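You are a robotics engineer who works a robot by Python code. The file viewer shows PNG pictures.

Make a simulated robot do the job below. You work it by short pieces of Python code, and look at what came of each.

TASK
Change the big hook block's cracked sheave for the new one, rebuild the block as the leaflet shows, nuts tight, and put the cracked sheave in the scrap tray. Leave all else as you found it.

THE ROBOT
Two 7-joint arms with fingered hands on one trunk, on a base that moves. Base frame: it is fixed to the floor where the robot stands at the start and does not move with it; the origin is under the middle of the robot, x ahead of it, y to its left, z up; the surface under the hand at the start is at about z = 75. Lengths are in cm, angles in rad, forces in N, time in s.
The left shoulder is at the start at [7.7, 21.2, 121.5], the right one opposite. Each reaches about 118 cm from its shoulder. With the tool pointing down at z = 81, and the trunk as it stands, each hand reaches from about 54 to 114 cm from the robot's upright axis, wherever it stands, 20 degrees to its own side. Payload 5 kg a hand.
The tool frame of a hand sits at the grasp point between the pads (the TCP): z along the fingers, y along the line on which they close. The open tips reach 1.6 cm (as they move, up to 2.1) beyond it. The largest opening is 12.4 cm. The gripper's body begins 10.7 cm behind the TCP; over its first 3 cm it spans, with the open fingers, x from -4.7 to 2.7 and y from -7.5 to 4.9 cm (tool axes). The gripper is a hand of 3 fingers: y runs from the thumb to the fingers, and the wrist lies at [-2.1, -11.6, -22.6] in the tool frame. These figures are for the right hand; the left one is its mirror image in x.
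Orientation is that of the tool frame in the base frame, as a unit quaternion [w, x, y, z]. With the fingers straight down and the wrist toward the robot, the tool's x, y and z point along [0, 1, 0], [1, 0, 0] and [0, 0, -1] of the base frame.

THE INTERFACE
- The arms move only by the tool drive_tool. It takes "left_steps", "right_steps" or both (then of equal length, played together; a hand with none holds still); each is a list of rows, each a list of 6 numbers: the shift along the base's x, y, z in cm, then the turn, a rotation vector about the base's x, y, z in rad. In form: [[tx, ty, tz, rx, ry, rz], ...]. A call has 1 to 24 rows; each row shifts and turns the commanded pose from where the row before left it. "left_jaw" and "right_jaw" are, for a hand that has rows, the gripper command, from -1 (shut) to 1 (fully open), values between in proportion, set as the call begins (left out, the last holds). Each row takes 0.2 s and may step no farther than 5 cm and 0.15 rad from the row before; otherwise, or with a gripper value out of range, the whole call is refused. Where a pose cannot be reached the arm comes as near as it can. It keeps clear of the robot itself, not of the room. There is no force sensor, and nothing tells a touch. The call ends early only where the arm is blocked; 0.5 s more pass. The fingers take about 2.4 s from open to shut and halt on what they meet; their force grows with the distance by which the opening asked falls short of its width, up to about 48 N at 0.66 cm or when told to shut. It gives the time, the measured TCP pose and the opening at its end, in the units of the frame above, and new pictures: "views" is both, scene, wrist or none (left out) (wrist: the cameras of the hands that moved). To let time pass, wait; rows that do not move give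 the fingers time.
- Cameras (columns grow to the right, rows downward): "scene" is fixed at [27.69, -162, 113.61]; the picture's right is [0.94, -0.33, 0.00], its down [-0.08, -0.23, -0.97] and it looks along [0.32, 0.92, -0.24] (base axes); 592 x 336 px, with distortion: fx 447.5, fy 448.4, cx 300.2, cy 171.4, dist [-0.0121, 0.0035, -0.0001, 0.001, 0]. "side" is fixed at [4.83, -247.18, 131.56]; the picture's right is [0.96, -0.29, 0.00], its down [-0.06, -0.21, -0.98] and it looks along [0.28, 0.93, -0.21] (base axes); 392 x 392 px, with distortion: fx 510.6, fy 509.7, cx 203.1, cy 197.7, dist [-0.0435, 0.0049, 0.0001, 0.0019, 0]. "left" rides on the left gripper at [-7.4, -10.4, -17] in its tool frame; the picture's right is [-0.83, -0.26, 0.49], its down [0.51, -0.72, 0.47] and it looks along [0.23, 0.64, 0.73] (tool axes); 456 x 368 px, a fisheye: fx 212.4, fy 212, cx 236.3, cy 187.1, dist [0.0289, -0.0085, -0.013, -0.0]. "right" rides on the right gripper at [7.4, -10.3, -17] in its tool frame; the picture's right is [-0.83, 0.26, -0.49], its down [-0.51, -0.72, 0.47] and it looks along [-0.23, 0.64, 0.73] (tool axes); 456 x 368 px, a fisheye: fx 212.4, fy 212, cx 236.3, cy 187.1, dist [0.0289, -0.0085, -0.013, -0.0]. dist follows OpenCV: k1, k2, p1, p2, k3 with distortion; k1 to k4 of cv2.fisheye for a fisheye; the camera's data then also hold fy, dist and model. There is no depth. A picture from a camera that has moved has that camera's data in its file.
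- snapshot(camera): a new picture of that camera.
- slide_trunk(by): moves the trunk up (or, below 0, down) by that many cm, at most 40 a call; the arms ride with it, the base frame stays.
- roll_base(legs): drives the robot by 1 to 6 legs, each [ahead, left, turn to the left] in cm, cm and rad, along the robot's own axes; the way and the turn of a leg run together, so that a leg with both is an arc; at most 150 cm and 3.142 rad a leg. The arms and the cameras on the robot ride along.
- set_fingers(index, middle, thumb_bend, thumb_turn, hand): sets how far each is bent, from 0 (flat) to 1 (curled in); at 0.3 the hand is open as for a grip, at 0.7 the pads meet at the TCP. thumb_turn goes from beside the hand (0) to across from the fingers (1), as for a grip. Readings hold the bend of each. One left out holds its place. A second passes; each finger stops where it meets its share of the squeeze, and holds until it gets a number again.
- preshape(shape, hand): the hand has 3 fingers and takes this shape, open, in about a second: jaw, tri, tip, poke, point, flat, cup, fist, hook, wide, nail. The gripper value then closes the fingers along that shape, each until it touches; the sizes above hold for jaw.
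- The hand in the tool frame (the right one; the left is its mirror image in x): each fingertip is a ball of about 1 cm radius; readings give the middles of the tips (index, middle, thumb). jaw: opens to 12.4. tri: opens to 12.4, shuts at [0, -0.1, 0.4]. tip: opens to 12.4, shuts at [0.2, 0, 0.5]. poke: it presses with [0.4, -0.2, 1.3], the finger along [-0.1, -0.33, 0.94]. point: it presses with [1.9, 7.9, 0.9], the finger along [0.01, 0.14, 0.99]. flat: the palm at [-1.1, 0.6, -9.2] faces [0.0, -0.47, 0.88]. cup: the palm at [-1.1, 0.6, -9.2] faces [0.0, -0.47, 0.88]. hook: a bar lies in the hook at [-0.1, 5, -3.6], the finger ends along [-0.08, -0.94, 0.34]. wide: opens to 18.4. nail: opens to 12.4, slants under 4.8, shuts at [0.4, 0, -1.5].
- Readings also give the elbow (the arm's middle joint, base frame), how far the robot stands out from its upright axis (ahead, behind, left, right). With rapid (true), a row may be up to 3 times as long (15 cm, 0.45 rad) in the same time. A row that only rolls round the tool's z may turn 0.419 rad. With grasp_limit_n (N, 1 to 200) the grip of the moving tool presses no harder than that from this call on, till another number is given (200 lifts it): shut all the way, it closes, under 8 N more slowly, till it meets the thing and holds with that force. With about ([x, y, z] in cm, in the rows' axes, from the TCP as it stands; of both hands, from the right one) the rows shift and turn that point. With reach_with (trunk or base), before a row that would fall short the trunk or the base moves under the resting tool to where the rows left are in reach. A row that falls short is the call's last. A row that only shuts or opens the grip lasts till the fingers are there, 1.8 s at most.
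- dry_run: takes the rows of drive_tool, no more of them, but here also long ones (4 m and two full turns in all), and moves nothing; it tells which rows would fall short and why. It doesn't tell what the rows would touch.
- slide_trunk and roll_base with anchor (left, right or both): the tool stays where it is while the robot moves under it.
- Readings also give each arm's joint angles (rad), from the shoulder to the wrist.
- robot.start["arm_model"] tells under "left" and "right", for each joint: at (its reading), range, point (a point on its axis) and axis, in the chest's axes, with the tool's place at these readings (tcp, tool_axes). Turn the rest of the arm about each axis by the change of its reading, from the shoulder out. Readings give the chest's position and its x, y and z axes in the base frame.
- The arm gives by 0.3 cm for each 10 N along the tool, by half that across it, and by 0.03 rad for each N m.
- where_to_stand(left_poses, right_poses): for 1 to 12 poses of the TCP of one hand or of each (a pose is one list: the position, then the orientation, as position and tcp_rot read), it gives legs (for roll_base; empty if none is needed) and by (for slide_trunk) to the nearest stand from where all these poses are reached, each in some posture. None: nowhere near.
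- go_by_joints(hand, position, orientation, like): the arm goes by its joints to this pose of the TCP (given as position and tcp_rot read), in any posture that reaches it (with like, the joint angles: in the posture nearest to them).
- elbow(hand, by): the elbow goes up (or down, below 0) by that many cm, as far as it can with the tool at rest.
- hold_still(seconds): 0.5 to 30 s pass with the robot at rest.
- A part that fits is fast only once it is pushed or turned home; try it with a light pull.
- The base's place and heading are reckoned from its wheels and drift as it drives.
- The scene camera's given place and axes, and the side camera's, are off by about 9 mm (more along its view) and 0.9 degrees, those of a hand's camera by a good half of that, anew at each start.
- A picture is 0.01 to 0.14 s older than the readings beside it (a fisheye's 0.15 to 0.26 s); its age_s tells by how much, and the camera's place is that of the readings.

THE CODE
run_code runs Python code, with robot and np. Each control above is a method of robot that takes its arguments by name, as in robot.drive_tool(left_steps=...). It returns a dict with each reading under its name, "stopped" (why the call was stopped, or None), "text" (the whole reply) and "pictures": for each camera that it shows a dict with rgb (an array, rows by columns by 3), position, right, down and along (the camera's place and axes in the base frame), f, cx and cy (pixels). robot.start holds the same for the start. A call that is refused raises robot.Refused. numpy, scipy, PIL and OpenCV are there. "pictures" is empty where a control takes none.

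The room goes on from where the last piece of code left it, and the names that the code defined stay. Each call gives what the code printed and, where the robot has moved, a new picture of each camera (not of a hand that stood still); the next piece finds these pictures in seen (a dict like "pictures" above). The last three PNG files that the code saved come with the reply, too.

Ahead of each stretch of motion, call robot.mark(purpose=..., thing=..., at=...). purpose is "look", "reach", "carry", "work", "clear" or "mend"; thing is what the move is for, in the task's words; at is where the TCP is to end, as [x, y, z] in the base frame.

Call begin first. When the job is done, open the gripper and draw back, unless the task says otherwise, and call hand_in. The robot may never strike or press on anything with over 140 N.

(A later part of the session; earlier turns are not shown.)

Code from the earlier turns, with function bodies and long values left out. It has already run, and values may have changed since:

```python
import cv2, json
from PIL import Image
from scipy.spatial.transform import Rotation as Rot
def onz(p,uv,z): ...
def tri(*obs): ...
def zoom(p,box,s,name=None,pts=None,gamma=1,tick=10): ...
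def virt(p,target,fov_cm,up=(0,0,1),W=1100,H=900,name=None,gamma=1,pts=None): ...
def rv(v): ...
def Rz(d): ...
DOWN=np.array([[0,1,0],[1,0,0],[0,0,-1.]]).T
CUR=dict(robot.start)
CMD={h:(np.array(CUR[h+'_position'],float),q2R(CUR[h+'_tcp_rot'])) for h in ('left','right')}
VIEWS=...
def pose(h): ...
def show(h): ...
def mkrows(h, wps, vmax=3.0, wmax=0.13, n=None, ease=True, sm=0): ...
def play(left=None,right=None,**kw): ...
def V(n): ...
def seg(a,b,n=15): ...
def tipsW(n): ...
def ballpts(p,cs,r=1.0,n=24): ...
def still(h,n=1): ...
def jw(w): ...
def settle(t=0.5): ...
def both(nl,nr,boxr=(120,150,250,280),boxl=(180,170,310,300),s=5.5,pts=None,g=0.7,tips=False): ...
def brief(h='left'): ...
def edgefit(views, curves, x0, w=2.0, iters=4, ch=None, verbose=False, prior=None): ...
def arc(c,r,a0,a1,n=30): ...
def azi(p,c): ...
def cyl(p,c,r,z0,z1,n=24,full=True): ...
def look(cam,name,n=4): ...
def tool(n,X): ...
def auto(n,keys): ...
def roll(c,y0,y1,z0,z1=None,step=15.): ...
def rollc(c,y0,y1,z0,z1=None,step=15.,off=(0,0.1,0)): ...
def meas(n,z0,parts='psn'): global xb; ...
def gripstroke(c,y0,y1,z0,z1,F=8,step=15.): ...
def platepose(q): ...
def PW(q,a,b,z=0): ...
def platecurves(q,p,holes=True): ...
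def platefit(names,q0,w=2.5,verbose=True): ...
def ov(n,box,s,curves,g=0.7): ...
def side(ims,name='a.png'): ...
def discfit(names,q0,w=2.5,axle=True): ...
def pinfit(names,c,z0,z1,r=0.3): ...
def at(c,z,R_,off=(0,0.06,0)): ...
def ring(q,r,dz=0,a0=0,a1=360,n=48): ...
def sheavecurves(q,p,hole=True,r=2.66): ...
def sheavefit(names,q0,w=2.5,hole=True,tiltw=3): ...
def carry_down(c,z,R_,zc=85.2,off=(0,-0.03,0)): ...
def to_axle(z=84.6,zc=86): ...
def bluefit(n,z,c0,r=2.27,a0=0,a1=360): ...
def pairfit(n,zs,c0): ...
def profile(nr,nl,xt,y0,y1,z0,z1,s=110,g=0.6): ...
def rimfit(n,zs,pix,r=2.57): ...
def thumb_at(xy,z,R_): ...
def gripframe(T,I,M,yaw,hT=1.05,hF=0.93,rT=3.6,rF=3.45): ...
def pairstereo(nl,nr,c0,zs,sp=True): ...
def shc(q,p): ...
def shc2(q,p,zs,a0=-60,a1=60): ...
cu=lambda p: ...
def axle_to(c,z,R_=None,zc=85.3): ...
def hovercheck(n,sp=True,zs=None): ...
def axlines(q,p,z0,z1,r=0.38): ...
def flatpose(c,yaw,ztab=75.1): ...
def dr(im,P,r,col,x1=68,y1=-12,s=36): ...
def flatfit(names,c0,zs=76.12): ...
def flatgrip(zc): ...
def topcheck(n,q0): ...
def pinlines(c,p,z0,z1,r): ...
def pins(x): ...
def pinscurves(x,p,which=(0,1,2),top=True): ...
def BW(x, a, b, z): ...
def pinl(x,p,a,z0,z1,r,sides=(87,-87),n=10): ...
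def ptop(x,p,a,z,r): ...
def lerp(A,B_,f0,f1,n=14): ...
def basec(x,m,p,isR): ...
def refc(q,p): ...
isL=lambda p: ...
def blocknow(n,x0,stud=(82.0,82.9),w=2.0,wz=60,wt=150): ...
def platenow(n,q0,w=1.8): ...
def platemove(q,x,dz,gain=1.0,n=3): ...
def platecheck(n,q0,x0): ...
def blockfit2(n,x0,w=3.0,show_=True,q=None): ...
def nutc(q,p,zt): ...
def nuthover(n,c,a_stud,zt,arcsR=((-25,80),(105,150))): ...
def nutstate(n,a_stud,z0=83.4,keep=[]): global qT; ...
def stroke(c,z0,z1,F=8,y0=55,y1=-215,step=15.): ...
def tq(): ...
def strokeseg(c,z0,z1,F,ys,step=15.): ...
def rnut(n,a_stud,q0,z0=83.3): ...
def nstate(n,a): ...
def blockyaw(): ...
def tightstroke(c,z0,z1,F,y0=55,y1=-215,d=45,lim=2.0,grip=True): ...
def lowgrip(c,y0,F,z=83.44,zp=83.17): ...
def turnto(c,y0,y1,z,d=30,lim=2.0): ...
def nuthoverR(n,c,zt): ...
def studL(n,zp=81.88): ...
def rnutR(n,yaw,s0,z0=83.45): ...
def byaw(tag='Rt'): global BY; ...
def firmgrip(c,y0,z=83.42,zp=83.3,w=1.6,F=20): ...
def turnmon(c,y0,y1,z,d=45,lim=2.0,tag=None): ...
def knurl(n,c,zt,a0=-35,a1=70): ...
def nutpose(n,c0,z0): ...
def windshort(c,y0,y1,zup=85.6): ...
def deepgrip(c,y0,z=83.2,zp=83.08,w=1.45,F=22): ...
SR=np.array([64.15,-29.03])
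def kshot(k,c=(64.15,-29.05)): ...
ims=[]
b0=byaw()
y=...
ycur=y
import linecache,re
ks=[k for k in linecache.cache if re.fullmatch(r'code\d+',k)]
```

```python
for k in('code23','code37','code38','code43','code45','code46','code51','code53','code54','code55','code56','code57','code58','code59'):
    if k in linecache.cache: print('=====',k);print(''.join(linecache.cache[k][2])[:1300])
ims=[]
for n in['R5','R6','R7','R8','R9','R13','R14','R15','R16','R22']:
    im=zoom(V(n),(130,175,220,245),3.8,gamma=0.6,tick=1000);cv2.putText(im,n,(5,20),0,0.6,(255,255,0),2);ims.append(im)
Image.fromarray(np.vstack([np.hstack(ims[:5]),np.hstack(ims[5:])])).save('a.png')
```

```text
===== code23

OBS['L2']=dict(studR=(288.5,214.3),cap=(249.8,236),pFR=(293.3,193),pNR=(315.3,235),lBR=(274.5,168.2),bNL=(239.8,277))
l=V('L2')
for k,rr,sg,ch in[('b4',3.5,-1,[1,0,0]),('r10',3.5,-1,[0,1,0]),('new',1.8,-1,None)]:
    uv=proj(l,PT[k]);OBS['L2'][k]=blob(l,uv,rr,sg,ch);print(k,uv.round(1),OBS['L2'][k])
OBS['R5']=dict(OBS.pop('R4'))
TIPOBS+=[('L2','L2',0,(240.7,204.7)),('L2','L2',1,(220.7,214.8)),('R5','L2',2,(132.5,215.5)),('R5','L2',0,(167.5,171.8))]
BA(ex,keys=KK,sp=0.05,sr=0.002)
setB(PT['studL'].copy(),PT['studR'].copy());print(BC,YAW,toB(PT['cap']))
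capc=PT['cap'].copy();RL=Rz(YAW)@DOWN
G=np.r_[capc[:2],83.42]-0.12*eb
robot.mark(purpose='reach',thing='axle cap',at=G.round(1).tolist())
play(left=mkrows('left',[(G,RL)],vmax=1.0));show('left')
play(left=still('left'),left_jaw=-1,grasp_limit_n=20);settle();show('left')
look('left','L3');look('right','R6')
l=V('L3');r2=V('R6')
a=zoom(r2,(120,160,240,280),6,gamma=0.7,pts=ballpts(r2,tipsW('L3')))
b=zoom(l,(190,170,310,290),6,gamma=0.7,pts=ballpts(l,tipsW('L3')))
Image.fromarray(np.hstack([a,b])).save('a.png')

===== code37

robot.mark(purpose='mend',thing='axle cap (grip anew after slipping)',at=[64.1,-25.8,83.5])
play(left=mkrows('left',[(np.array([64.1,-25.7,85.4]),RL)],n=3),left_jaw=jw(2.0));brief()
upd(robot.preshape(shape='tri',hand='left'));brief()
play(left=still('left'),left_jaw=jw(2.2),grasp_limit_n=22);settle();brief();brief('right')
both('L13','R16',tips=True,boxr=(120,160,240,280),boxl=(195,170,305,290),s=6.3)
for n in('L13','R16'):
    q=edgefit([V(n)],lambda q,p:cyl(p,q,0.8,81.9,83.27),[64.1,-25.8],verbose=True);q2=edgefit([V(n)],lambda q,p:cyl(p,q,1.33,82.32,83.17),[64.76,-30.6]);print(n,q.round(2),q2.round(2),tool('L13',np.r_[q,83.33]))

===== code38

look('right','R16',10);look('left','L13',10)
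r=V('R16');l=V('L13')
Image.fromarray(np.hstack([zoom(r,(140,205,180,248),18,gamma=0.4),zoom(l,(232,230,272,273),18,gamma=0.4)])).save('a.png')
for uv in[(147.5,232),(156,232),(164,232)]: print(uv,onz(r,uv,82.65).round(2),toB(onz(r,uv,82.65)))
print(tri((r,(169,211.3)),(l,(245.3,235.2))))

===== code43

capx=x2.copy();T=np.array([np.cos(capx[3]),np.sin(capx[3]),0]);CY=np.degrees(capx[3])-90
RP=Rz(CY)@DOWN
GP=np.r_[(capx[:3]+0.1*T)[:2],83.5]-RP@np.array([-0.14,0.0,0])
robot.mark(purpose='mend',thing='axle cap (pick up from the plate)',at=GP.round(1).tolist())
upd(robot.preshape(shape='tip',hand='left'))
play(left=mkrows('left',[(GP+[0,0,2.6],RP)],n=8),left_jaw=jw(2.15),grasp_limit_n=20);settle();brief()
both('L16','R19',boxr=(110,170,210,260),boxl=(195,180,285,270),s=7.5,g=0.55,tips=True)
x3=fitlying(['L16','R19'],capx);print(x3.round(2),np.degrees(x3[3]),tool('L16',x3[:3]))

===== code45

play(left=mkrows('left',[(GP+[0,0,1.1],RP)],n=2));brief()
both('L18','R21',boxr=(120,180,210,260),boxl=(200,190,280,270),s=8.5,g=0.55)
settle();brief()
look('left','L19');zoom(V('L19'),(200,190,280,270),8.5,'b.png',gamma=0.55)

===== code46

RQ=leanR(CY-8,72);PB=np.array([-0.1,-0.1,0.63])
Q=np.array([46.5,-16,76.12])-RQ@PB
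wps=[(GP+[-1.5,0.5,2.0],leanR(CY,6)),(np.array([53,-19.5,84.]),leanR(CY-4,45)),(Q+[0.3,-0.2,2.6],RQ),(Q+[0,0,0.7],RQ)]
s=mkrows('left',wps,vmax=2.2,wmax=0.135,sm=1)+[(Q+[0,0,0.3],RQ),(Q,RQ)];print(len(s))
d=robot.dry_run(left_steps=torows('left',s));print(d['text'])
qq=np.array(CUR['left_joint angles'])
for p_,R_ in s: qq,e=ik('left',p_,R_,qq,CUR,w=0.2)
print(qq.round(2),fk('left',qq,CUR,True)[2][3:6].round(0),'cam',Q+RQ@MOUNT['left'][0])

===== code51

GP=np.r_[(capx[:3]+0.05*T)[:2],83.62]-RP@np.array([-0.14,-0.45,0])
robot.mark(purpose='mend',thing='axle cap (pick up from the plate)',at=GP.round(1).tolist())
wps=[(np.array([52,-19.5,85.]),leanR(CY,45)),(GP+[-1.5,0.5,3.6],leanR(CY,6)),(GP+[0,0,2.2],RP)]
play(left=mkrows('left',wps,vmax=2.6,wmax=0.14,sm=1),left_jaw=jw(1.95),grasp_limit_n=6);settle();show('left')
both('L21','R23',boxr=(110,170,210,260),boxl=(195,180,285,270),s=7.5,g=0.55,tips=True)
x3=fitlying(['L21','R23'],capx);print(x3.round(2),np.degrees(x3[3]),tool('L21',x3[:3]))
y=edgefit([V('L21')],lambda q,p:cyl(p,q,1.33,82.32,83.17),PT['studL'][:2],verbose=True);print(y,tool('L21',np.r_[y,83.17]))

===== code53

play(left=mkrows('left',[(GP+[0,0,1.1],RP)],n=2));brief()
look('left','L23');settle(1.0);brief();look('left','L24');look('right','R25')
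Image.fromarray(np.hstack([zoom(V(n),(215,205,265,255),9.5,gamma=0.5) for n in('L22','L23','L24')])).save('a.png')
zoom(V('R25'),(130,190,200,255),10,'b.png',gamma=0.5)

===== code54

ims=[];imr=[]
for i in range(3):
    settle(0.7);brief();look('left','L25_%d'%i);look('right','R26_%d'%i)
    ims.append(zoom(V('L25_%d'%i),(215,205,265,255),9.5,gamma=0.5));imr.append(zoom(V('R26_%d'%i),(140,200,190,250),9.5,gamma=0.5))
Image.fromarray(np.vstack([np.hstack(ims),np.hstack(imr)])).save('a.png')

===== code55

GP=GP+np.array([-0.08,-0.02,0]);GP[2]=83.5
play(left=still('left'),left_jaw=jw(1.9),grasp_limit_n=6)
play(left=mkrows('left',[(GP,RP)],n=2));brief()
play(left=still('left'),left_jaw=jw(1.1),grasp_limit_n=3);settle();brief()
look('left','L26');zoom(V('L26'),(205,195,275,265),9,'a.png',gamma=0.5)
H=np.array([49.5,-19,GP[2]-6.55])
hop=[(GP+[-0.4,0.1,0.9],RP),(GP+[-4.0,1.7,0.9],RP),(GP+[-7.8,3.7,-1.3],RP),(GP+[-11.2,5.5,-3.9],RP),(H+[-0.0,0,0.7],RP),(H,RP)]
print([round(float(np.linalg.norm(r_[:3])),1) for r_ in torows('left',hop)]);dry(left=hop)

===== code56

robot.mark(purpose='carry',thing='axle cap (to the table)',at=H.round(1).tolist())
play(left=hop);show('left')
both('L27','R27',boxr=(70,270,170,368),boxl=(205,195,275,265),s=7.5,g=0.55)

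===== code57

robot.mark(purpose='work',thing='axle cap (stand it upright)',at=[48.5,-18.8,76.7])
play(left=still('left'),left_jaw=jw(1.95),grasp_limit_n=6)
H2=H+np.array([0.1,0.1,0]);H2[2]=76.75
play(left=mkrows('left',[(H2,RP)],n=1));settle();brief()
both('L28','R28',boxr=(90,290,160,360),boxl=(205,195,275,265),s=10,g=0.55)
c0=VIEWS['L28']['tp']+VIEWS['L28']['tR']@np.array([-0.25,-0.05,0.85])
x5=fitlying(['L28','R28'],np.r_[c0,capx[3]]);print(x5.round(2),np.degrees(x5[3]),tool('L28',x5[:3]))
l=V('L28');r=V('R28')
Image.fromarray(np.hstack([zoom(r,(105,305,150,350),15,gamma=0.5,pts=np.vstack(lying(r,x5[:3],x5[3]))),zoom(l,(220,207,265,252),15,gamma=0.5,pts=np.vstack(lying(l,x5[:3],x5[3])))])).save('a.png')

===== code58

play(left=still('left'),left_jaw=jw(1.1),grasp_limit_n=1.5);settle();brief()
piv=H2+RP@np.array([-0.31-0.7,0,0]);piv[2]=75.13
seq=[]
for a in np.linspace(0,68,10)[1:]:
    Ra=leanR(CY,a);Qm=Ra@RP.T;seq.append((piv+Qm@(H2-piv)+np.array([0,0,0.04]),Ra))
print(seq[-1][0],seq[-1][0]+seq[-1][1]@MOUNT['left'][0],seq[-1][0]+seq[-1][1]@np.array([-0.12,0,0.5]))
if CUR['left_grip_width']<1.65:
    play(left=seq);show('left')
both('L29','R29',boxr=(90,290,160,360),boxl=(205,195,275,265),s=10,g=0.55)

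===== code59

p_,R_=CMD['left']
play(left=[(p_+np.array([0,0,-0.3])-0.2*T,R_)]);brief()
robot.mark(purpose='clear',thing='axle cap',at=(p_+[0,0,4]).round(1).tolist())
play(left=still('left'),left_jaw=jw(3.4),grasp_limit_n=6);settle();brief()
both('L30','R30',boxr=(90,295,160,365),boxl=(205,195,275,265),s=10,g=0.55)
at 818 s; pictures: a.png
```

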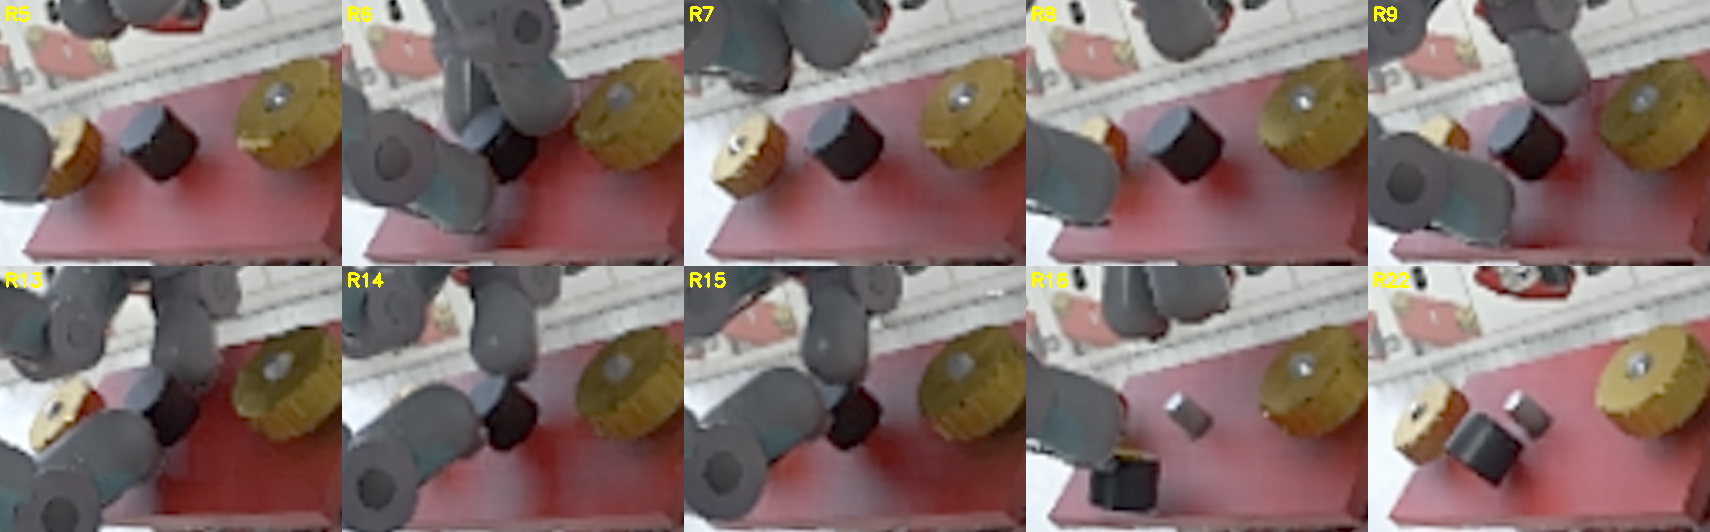

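```python
robot.mark(purpose='clear',thing='second nut',at=[64.1,-29.0,86.0])
p,R_=CMD['left']
play(left=[(p+[0,0,0.3],R_)]*2+mkrows('left',[(np.r_[p[:2],86.0],None)],n=3),left_jaw=jw(3.2),grasp_limit_n=6)
CAP=np.array([48.35,-18.62]);RCP=Rz(12)@DOWN
robot.mark(purpose='reach',thing='axle cap',at=[48.4,-18.6,76.7])
wps=[(np.r_[61.5,-26.5,86.8],Rz(-150)@DOWN),(np.r_[57.5,-23.5,86.8],Rz(-95)@DOWN),(np.r_[52.5,-20.5,86.0],Rz(-42)@DOWN),(np.r_[CAP+[0.6,-0.2],82.5],Rz(5)@DOWN),(np.r_[CAP,79.3],RCP)]
rows=mkrows('left',wps,vmax=2.2,wmax=0.143,sm=1);print(len(rows))
play(left=rows,left_jaw=jw(2.8));settle(0.5);brief();show('right')
look('left','L183');look('right','R183');l,r=V('L183'),V('R183')
qc=edgefit([l,r],lambda q,p:cyl(p,q,q[3],75.12,q[2]),[CAP[0],CAP[1],76.5,0.8],w=3,iters=6,verbose=True);print(qc.round(2),tool('L183',np.r_[qc[:3]]))
side([ov('L183',(210,195,290,275),9,cyl(l,qc,qc[3],75.12,qc[2]),0.6),ov('R183',(100,275,160,335),12,cyl(r,qc,qc[3],75.12,qc[2]),0.6)],'a.png')
qT=platefit(['R183'],np.r_[61.75,-24.85,81.86,np.radians(26),0,0],w=3.5)
zoom(r,(120,170,250,290),7,'b.png',gamma=0.8)
```

```text
29
left t 827.1 cmd [ 48.35 -18.62  79.3 ] err [-0.03 -0.16  0.24] rot [-0.004  0.001  0.   ] w 2.81 tips [[-1.31, 2.23, 0.54], [1.21, 2.42, 0.55], [0.01, -2.49, 0.5]]
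right t 827.1 pos [ 64.54 -29.19  78.67] err [0.08 0.06 0.02] rot err [-0.001 -0.001  0.   ] w 2.0 tips [[0.86, 2.08, 0.49], [-1.48, 1.99, 0.42], [0.05, -2.41, 0.42]] bend [0.63, 0.63, 0.62, 1.0] elbow [39.31, -56.87, 124.43] q [-0.862, 2.272, 0.332, 1.491, 0.712, 0.97, 1.813]
med res 0.34 n 139
[ 48.5  -18.63  76.61   0.75] [0.16 0.23 2.91]
med res 0.19 n 99
plate [ 61.52 -25.69  82.39] yaw 26.70 tilt [-1.5 -1.6] holes [array([ 59.37, -21.41,  82.27]), array([ 61.48, -25.6 ,  82.39]), array([ 63.68, -29.98,  82.52])]
at 827 s; pictures: scene, left, side, a.png, b.png
```

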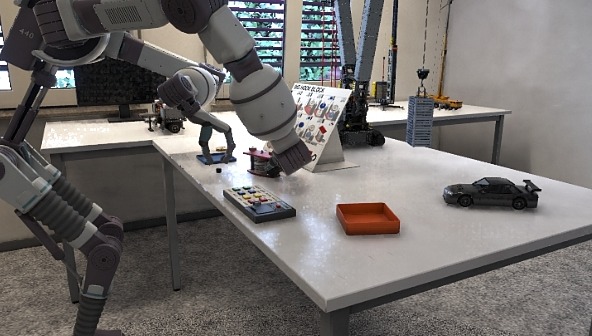

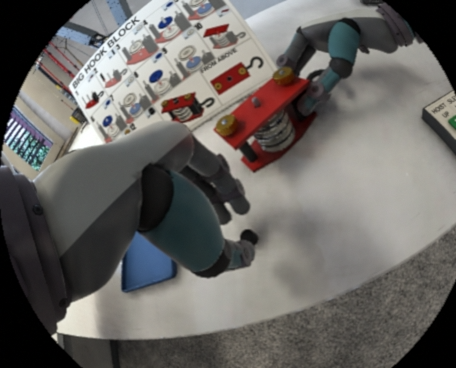

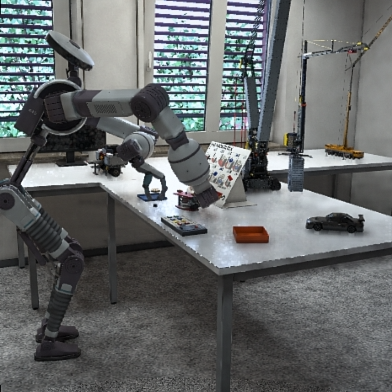

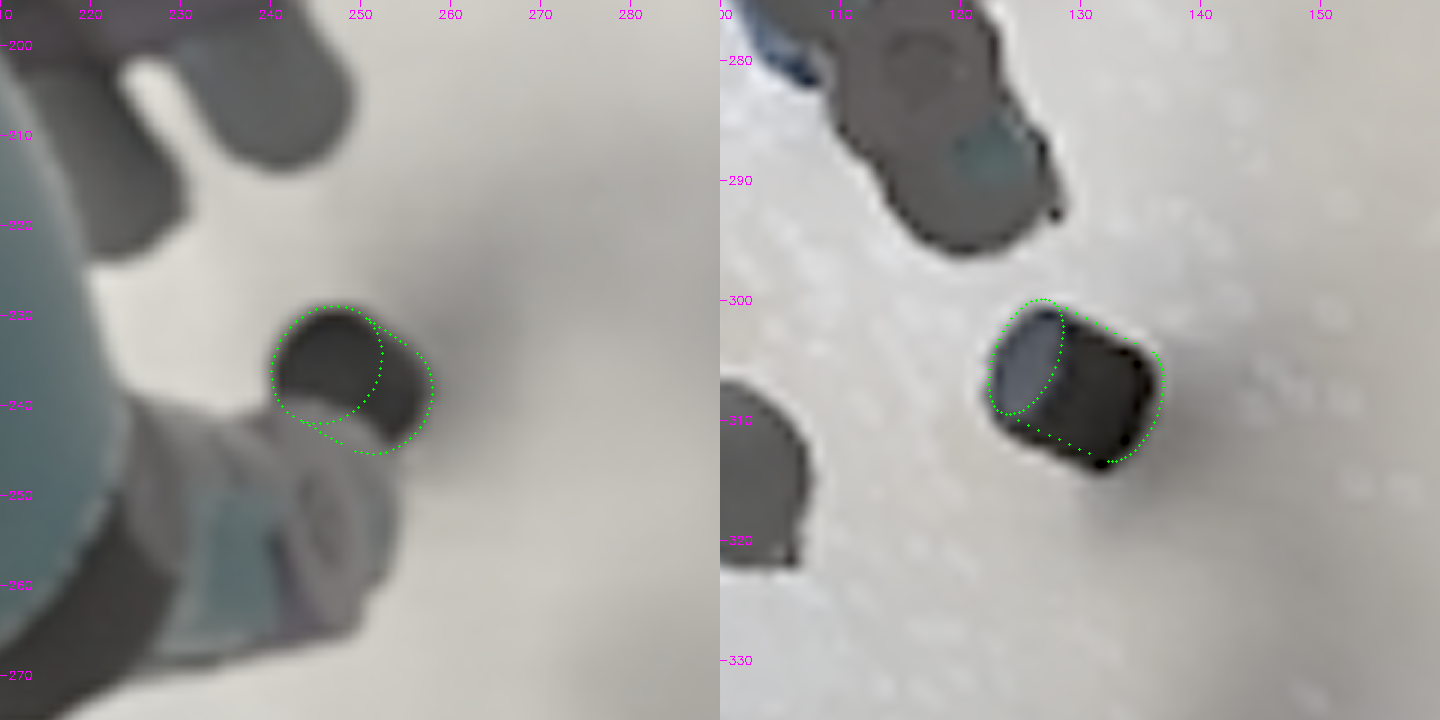

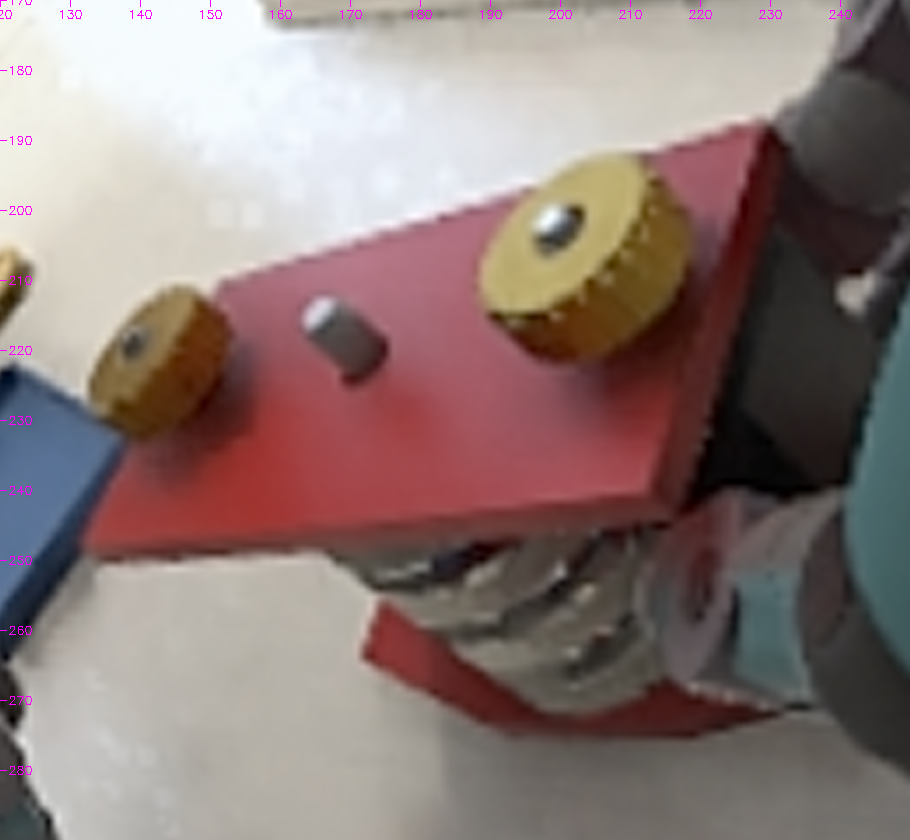

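```python
c=np.array([48.4,-18.6])
play(left=mkrows('left',[(np.r_[c,76.62],RCP)],n=5),left_jaw=jw(2.4),grasp_limit_n=3);settle(0.5);brief()
look('left','L184');look('right','R184');l,r=V('L184'),V('R184')
side([ov('L184',(205,190,275,260),11,[ballpts(l,tipsW('L184'))]+cyl(l,qc,0.77,75.12,76.57),0.6),ov('R184',(105,275,165,335),13,[ballpts(r,tipsW('L184'))]+cyl(r,qc,0.77,75.12,76.57),0.6)],'a.png')
print(tipsW('L184').round(2),tool('L184',np.r_[48.45,-18.65,76.57]))
```

```text
left t 828.8 cmd [ 48.4  -18.6   76.62] err [-0.18 -0.02  0.3 ] rot [-0.004  0.001  0.   ] w 2.44 tips [[-1.11, 2.15, 0.49], [1.23, 2.17, 0.53], [0.04, -2.32, 0.39]]
[[ 50.6  -19.34  76.41]
 [ 50.14 -17.04  76.37]
 [ 45.99 -19.14  76.51]] [0.01 0.19 0.33]
at 829 s; pictures: scene, left, side, a.png
```

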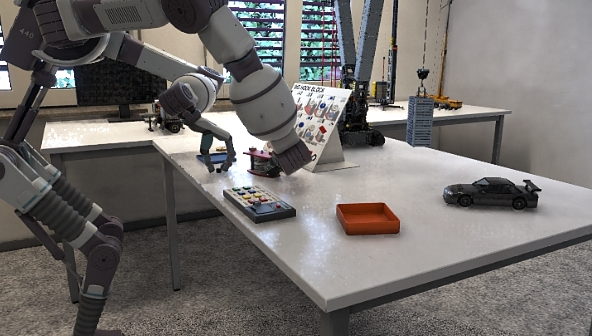

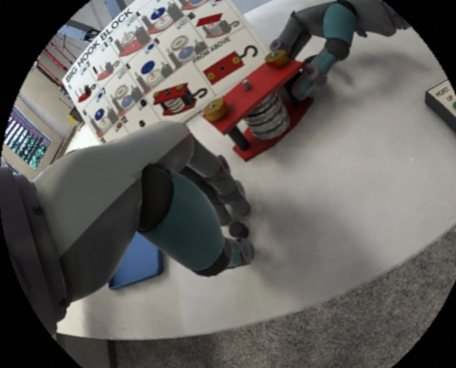

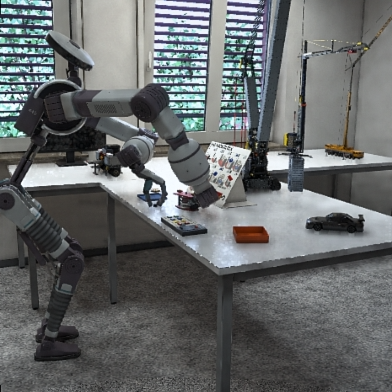

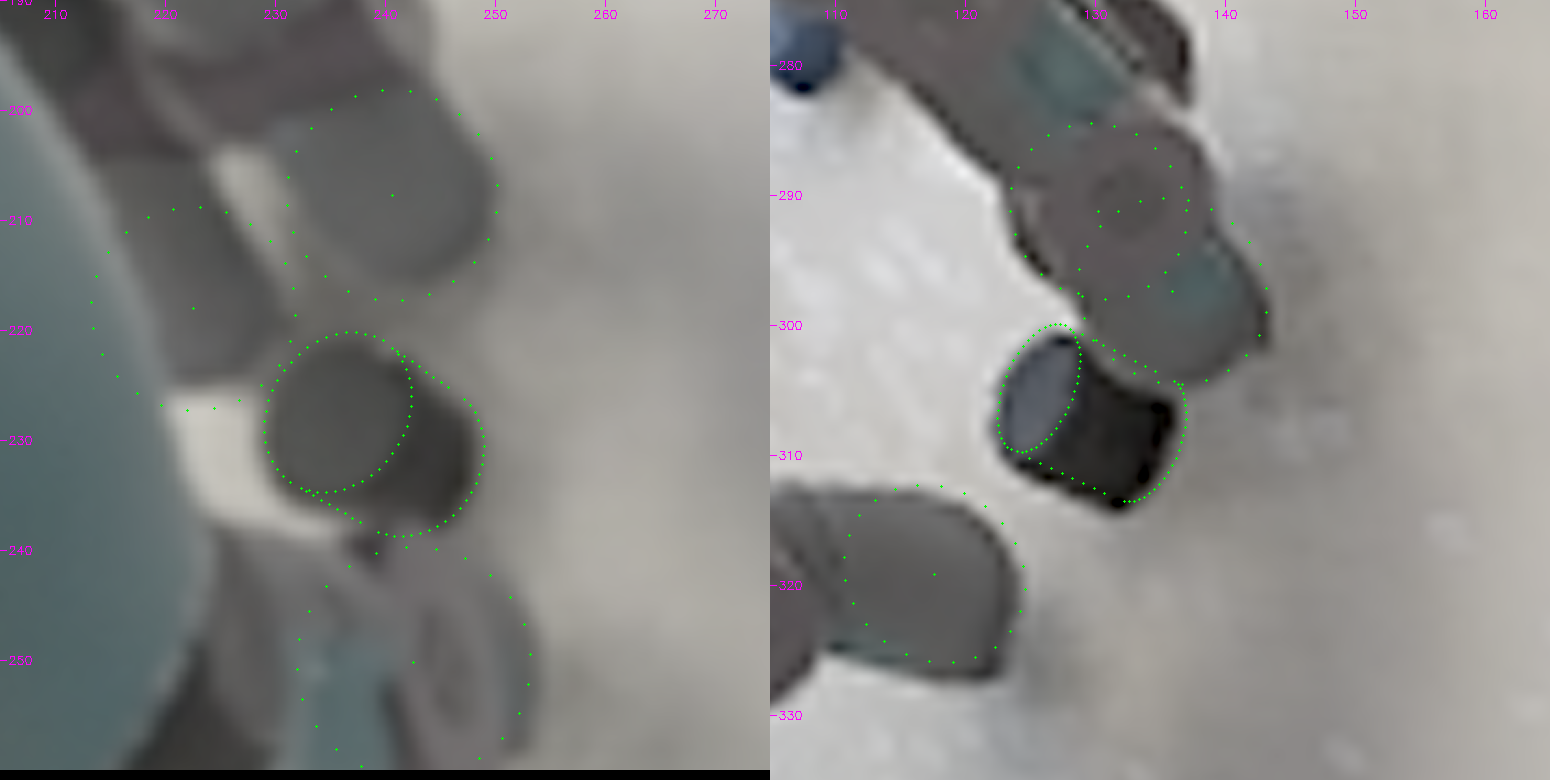

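```python
c=np.array([48.47,-18.59])
play(left=[(np.r_[c,76.48],RCP),(np.r_[c,76.38],RCP)]);brief()
play(left=still('left',2),left_jaw=-1,grasp_limit_n=3);brief()
robot.mark(purpose='carry',thing='axle cap',at=[61.8,-24.8,84.9])
play(left=[(np.r_[c,z],RCP) for z in (76.6,77.1,77.8,78.3)]);settle(0.5);brief()
look('left','L185');look('right','R185');l,r=V('L185'),V('R185')
side([ov('L185',(205,190,275,260),11,[ballpts(l,tipsW('L185'))],0.6),ov('R185',(95,270,160,335),12,[ballpts(r,tipsW('L185'))],0.6)],'a.png')
```

```text
left t 829.5 cmd [ 48.47 -18.59  76.38] err [-0.13 -0.08  0.3 ] rot [-0.004 -0.002 -0.001] w 2.44 tips [[-1.11, 2.15, 0.49], [1.23, 2.17, 0.53], [0.04, -2.32, 0.39]]
left t 830.8 cmd [ 48.47 -18.59  76.38] err [-0.14 -0.07  0.34] rot [-0.004 -0.002 -0.001] w 0.52 tips [[-1.29, 1.18, 0.54], [1.21, 1.36, 0.55], [0.04, -1.56, 0.39]]
left t 832.4 cmd [ 48.47 -18.59  78.3 ] err [-0.12 -0.03  0.23] rot [-0.004 -0.002  0.   ] w 0.51 tips [[-1.29, 1.18, 0.54], [1.21, 1.36, 0.55], [-0.12, -1.5, 0.37]]
at 832 s; pictures: scene, left, side, a.png
```

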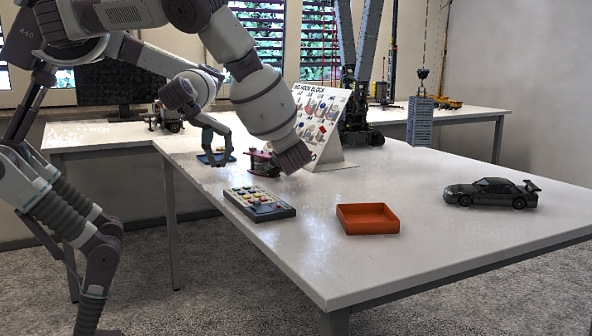

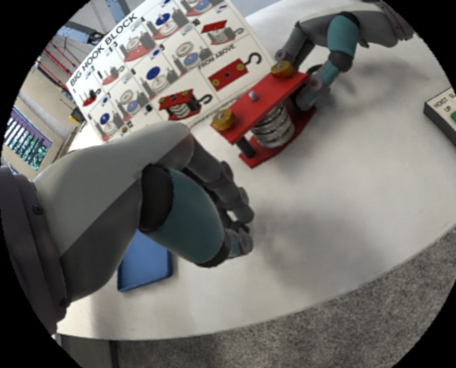

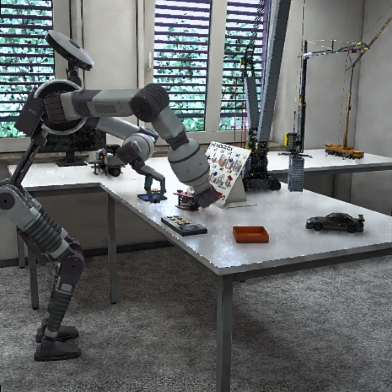

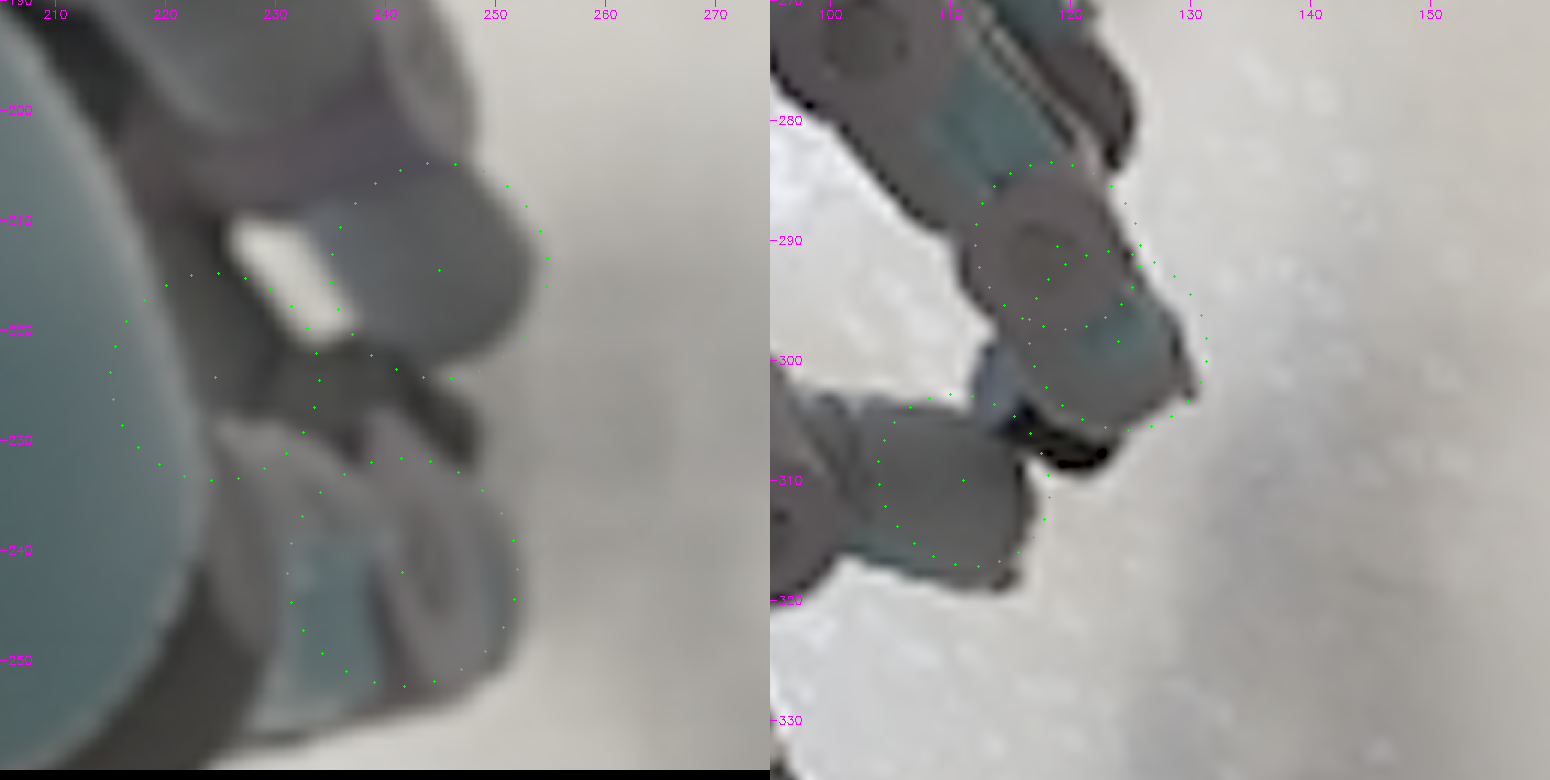

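```python
qT=edgefit([l,r],lambda q,p:platecurves(np.r_[q,0,0],p,False),np.r_[61.8,-24.9,81.86,np.radians(27)],w=3.5,iters=7,verbose=True);qT=np.r_[qT,0,0];print(qT[:3].round(2),np.degrees(qT[3]))
a0=PW(qT,-0.1,0);qx=edgefit([l,r],lambda q,p:pinlines(q,p,81.95,82.6,0.37),a0[:2],w=2,iters=5,verbose=True);print(a0.round(2),qx.round(2))
AXT=0.5*(a0[:2]+qx)
t=np.r_[AXT,84.85]-RCP@np.array([0,0.12,0])
p=CMD['left'][0]
rows=mkrows('left',[(np.r_[p[:2]+[1.0,-0.4],82.5],RCP),(np.r_[54,-21.5,85.6],RCP),(t+[-2.0,0.3,0.9],RCP),(t,RCP)],vmax=2.6,sm=1)
play(left=rows);settle(0.6);brief()
both('L186','R186',boxr=(130,170,210,250),boxl=(205,190,285,270),s=11,g=0.55)
```

```text
med res 0.24 n 149
[ 61.81 -24.69  81.85] 28.42759489932122
med res 0.29 n 39
[ 61.76 -24.6   81.85] [ 61.83 -24.45]
left t 835.3 cmd [ 61.68 -24.55  84.85] err [ 0.01 -0.11  0.23] rot [-0.004 -0.002  0.   ] w 0.51 tips [[-1.29, 1.18, 0.54], [1.21, 1.36, 0.55], [-0.12, -1.5, 0.37]]
at 835 s; pictures: scene, left, side, a.png
```

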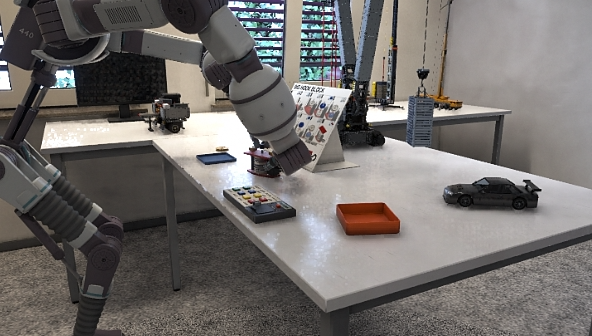

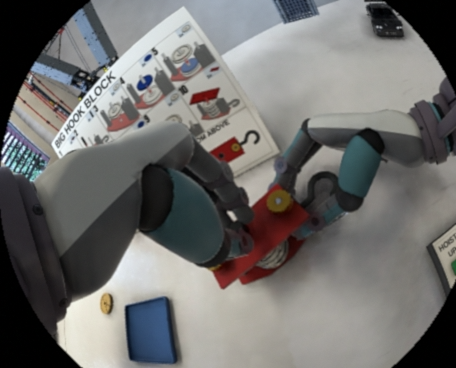

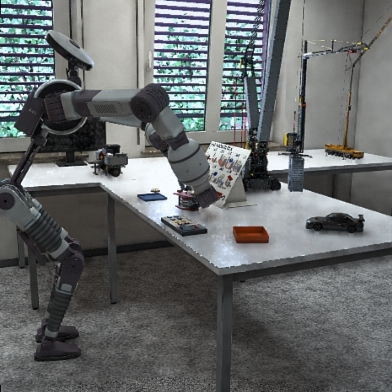

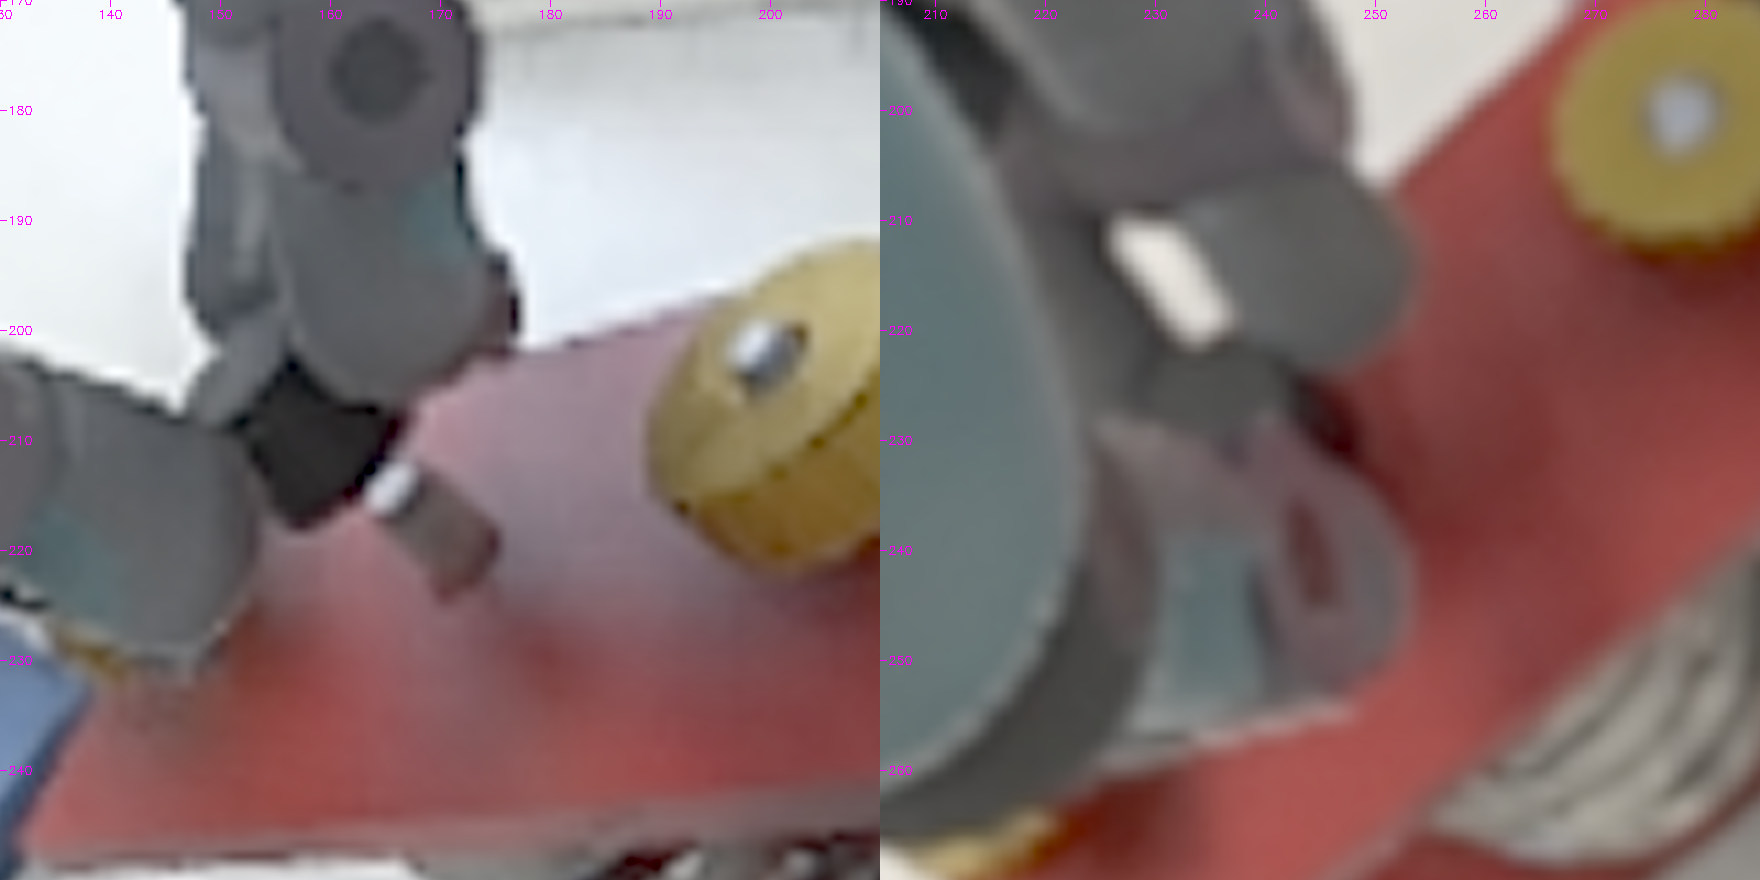

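```python
def caphover(n,q0):
    l,r=V('L%d'%n),V('R%d'%n)
    def cu(q,p):
        a=azi(p,np.array(q[:3]));R_=0.77;H=1.42
        if isL(p): return [ring(q,R_,0,a+95,a+175,12),ring(q,R_,-H,a+10,a+70,10),seg(ring(q,R_,-0.6,a+88,a+88,1)[0],ring(q,R_,-1.3,a+88,a+88,1)[0],5)]
        return [ring(q,R_,0,a-60,a+25,12),ring(q,R_,0,a+170,a+260,12),ring(q,R_,-H,a-80,a+45,16),seg(ring(q,R_,-0.9,a-88,a-88,1)[0],ring(q,R_,-1.35,a-88,a-88,1)[0],4)]
    q=edgefit([l,r],cu,list(q0[:3])+[0,0],w=2,iters=7,verbose=True,prior=lambda q:[q[3]*6,q[4]*6]);b=ring(q,0,-1.42,n=1)[0]
    print('cap top',q[:3].round(2),'tilt',np.degrees(q[3:]).round(1),'bottom',b.round(2),'tool',tool('L%d'%n,q[:3]))
    qp=edgefit([l,r],lambda q,p:platecurves(np.r_[q,0,0],p,False),qT[:4],w=2.5,iters=6);qp=np.r_[qp,0,0];a0=PW(qp,-0.1,0)
    qx=edgefit([r],lambda q,p:pinlines(q,p,81.95,82.55,0.37)+[arc(np.r_[q[:2],qp[2]],0.38,azi(p,a0)-60,azi(p,a0)+60,8)],a0[:2],w=2,iters=5,prior=lambda q:[(q[1]-a0[1])*10]);print('plate',qp[:3].round(2),'axle',a0.round(2),qx.round(2),'err',(qx-b[:2]).round(2))
    side([ov('L%d'%n,(220,205,265,250),17,cu(q,l)+pinlines(qx,l,81.9,82.9,0.37),0.5),ov('R%d'%n,(140,190,185,235),17,cu(q,r)+pinlines(qx,r,81.9,82.9,0.37),0.5)],'a.png');return q,b,qx
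v=VIEWS['L186'];qcap,bb,qx=caphover(186,v['tp']+v['tR']@np.array([0,0.15,0.15]))
```

```text
med res 0.14 n 67
cap top [ 61.78 -24.73  84.94] tilt [-1.3 -1.4] bottom [ 61.82 -24.77  83.52] tool [-0.05  0.13  0.12]
plate [ 61.76 -24.97  82.  ] axle [ 61.71 -24.88  82.  ] [ 61.86 -24.9 ] err [ 0.04 -0.13]
at 835 s; pictures: a.png
```

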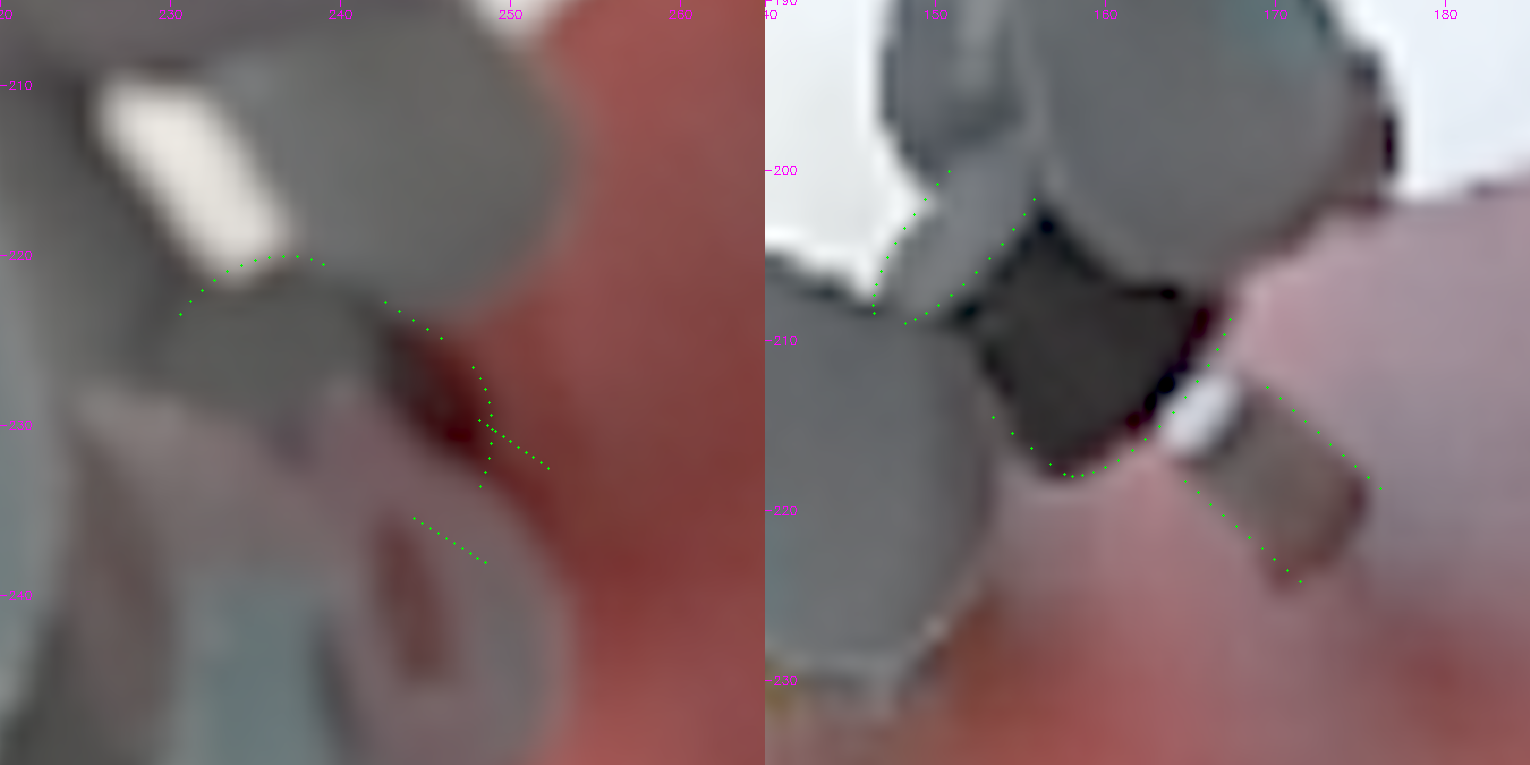

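```python
l,r=V('L186'),V('R186')
qs_=edgefit([l,r],lambda q,p:cyl(p,q,1.28,q[2]-0.92,q[2]),[64.15,-29.1,83.35],w=2.5,iters=6,verbose=True);print('right nut',qs_.round(2))
yw=np.radians(28.4);ax=qs_[:2]-4.9*np.array([np.sin(yw),-np.cos(yw)]);print('axle from nut',ax.round(2))
print(tri((l,np.array([277.8,200.5])),(r,np.array([199.,201.5]))))
print('axle top ray in R at z',[onz(r,np.array([165.4,214.2]),qs_[2]-dz).round(2) for dz in(0.3,0.37,0.44)])
r3=V('R183');print(onz(r3,np.array([199.3,201.3]),83.35),onz(r3,np.array([165.6,214.5]),82.9))
```

```text
med res 0.37 n 158
right nut [ 64.17 -29.11  83.3 ]
axle from nut [ 61.84 -24.8 ]
(array([ 64.16, -29.07,  83.4 ]), [[-0.4, -0.8], [-0.2, 1.1]])
axle top ray in R at z [array([ 61.86, -24.61,  83.  ]), array([ 61.87, -24.46,  82.93]), array([ 61.88, -24.31,  82.86])]
[ 64.31606821 -28.81532653  83.35      ] [ 61.86408337 -24.38091694  82.9       ]
at 835 s; pictures: none, as the robot has not moved
```

```python
p,R_=CMD['left'];c=p[:2]+np.array([0.04,0.0])
robot.mark(purpose='carry',thing='axle cap',at=[61.8,-24.7,83.5])
play(left=[(np.r_[c,z],R_) for z in (84.7,84.5,84.35,84.2,84.05,83.9,83.75,83.6)]);settle(0.5);brief()
both('L187','R187',boxr=(135,175,205,245),boxl=(205,190,275,260),s=12,g=0.55)
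```

```text
left t 837.7 cmd [ 61.72 -24.55  83.6 ] err [ 0.02 -0.1   0.26] rot [-0.004 -0.002  0.   ] w 0.51 tips [[-1.29, 1.18, 0.54], [1.21, 1.36, 0.55], [-0.12, -1.5, 0.37]]
at 838 s; pictures: scene, left, side, a.png
```

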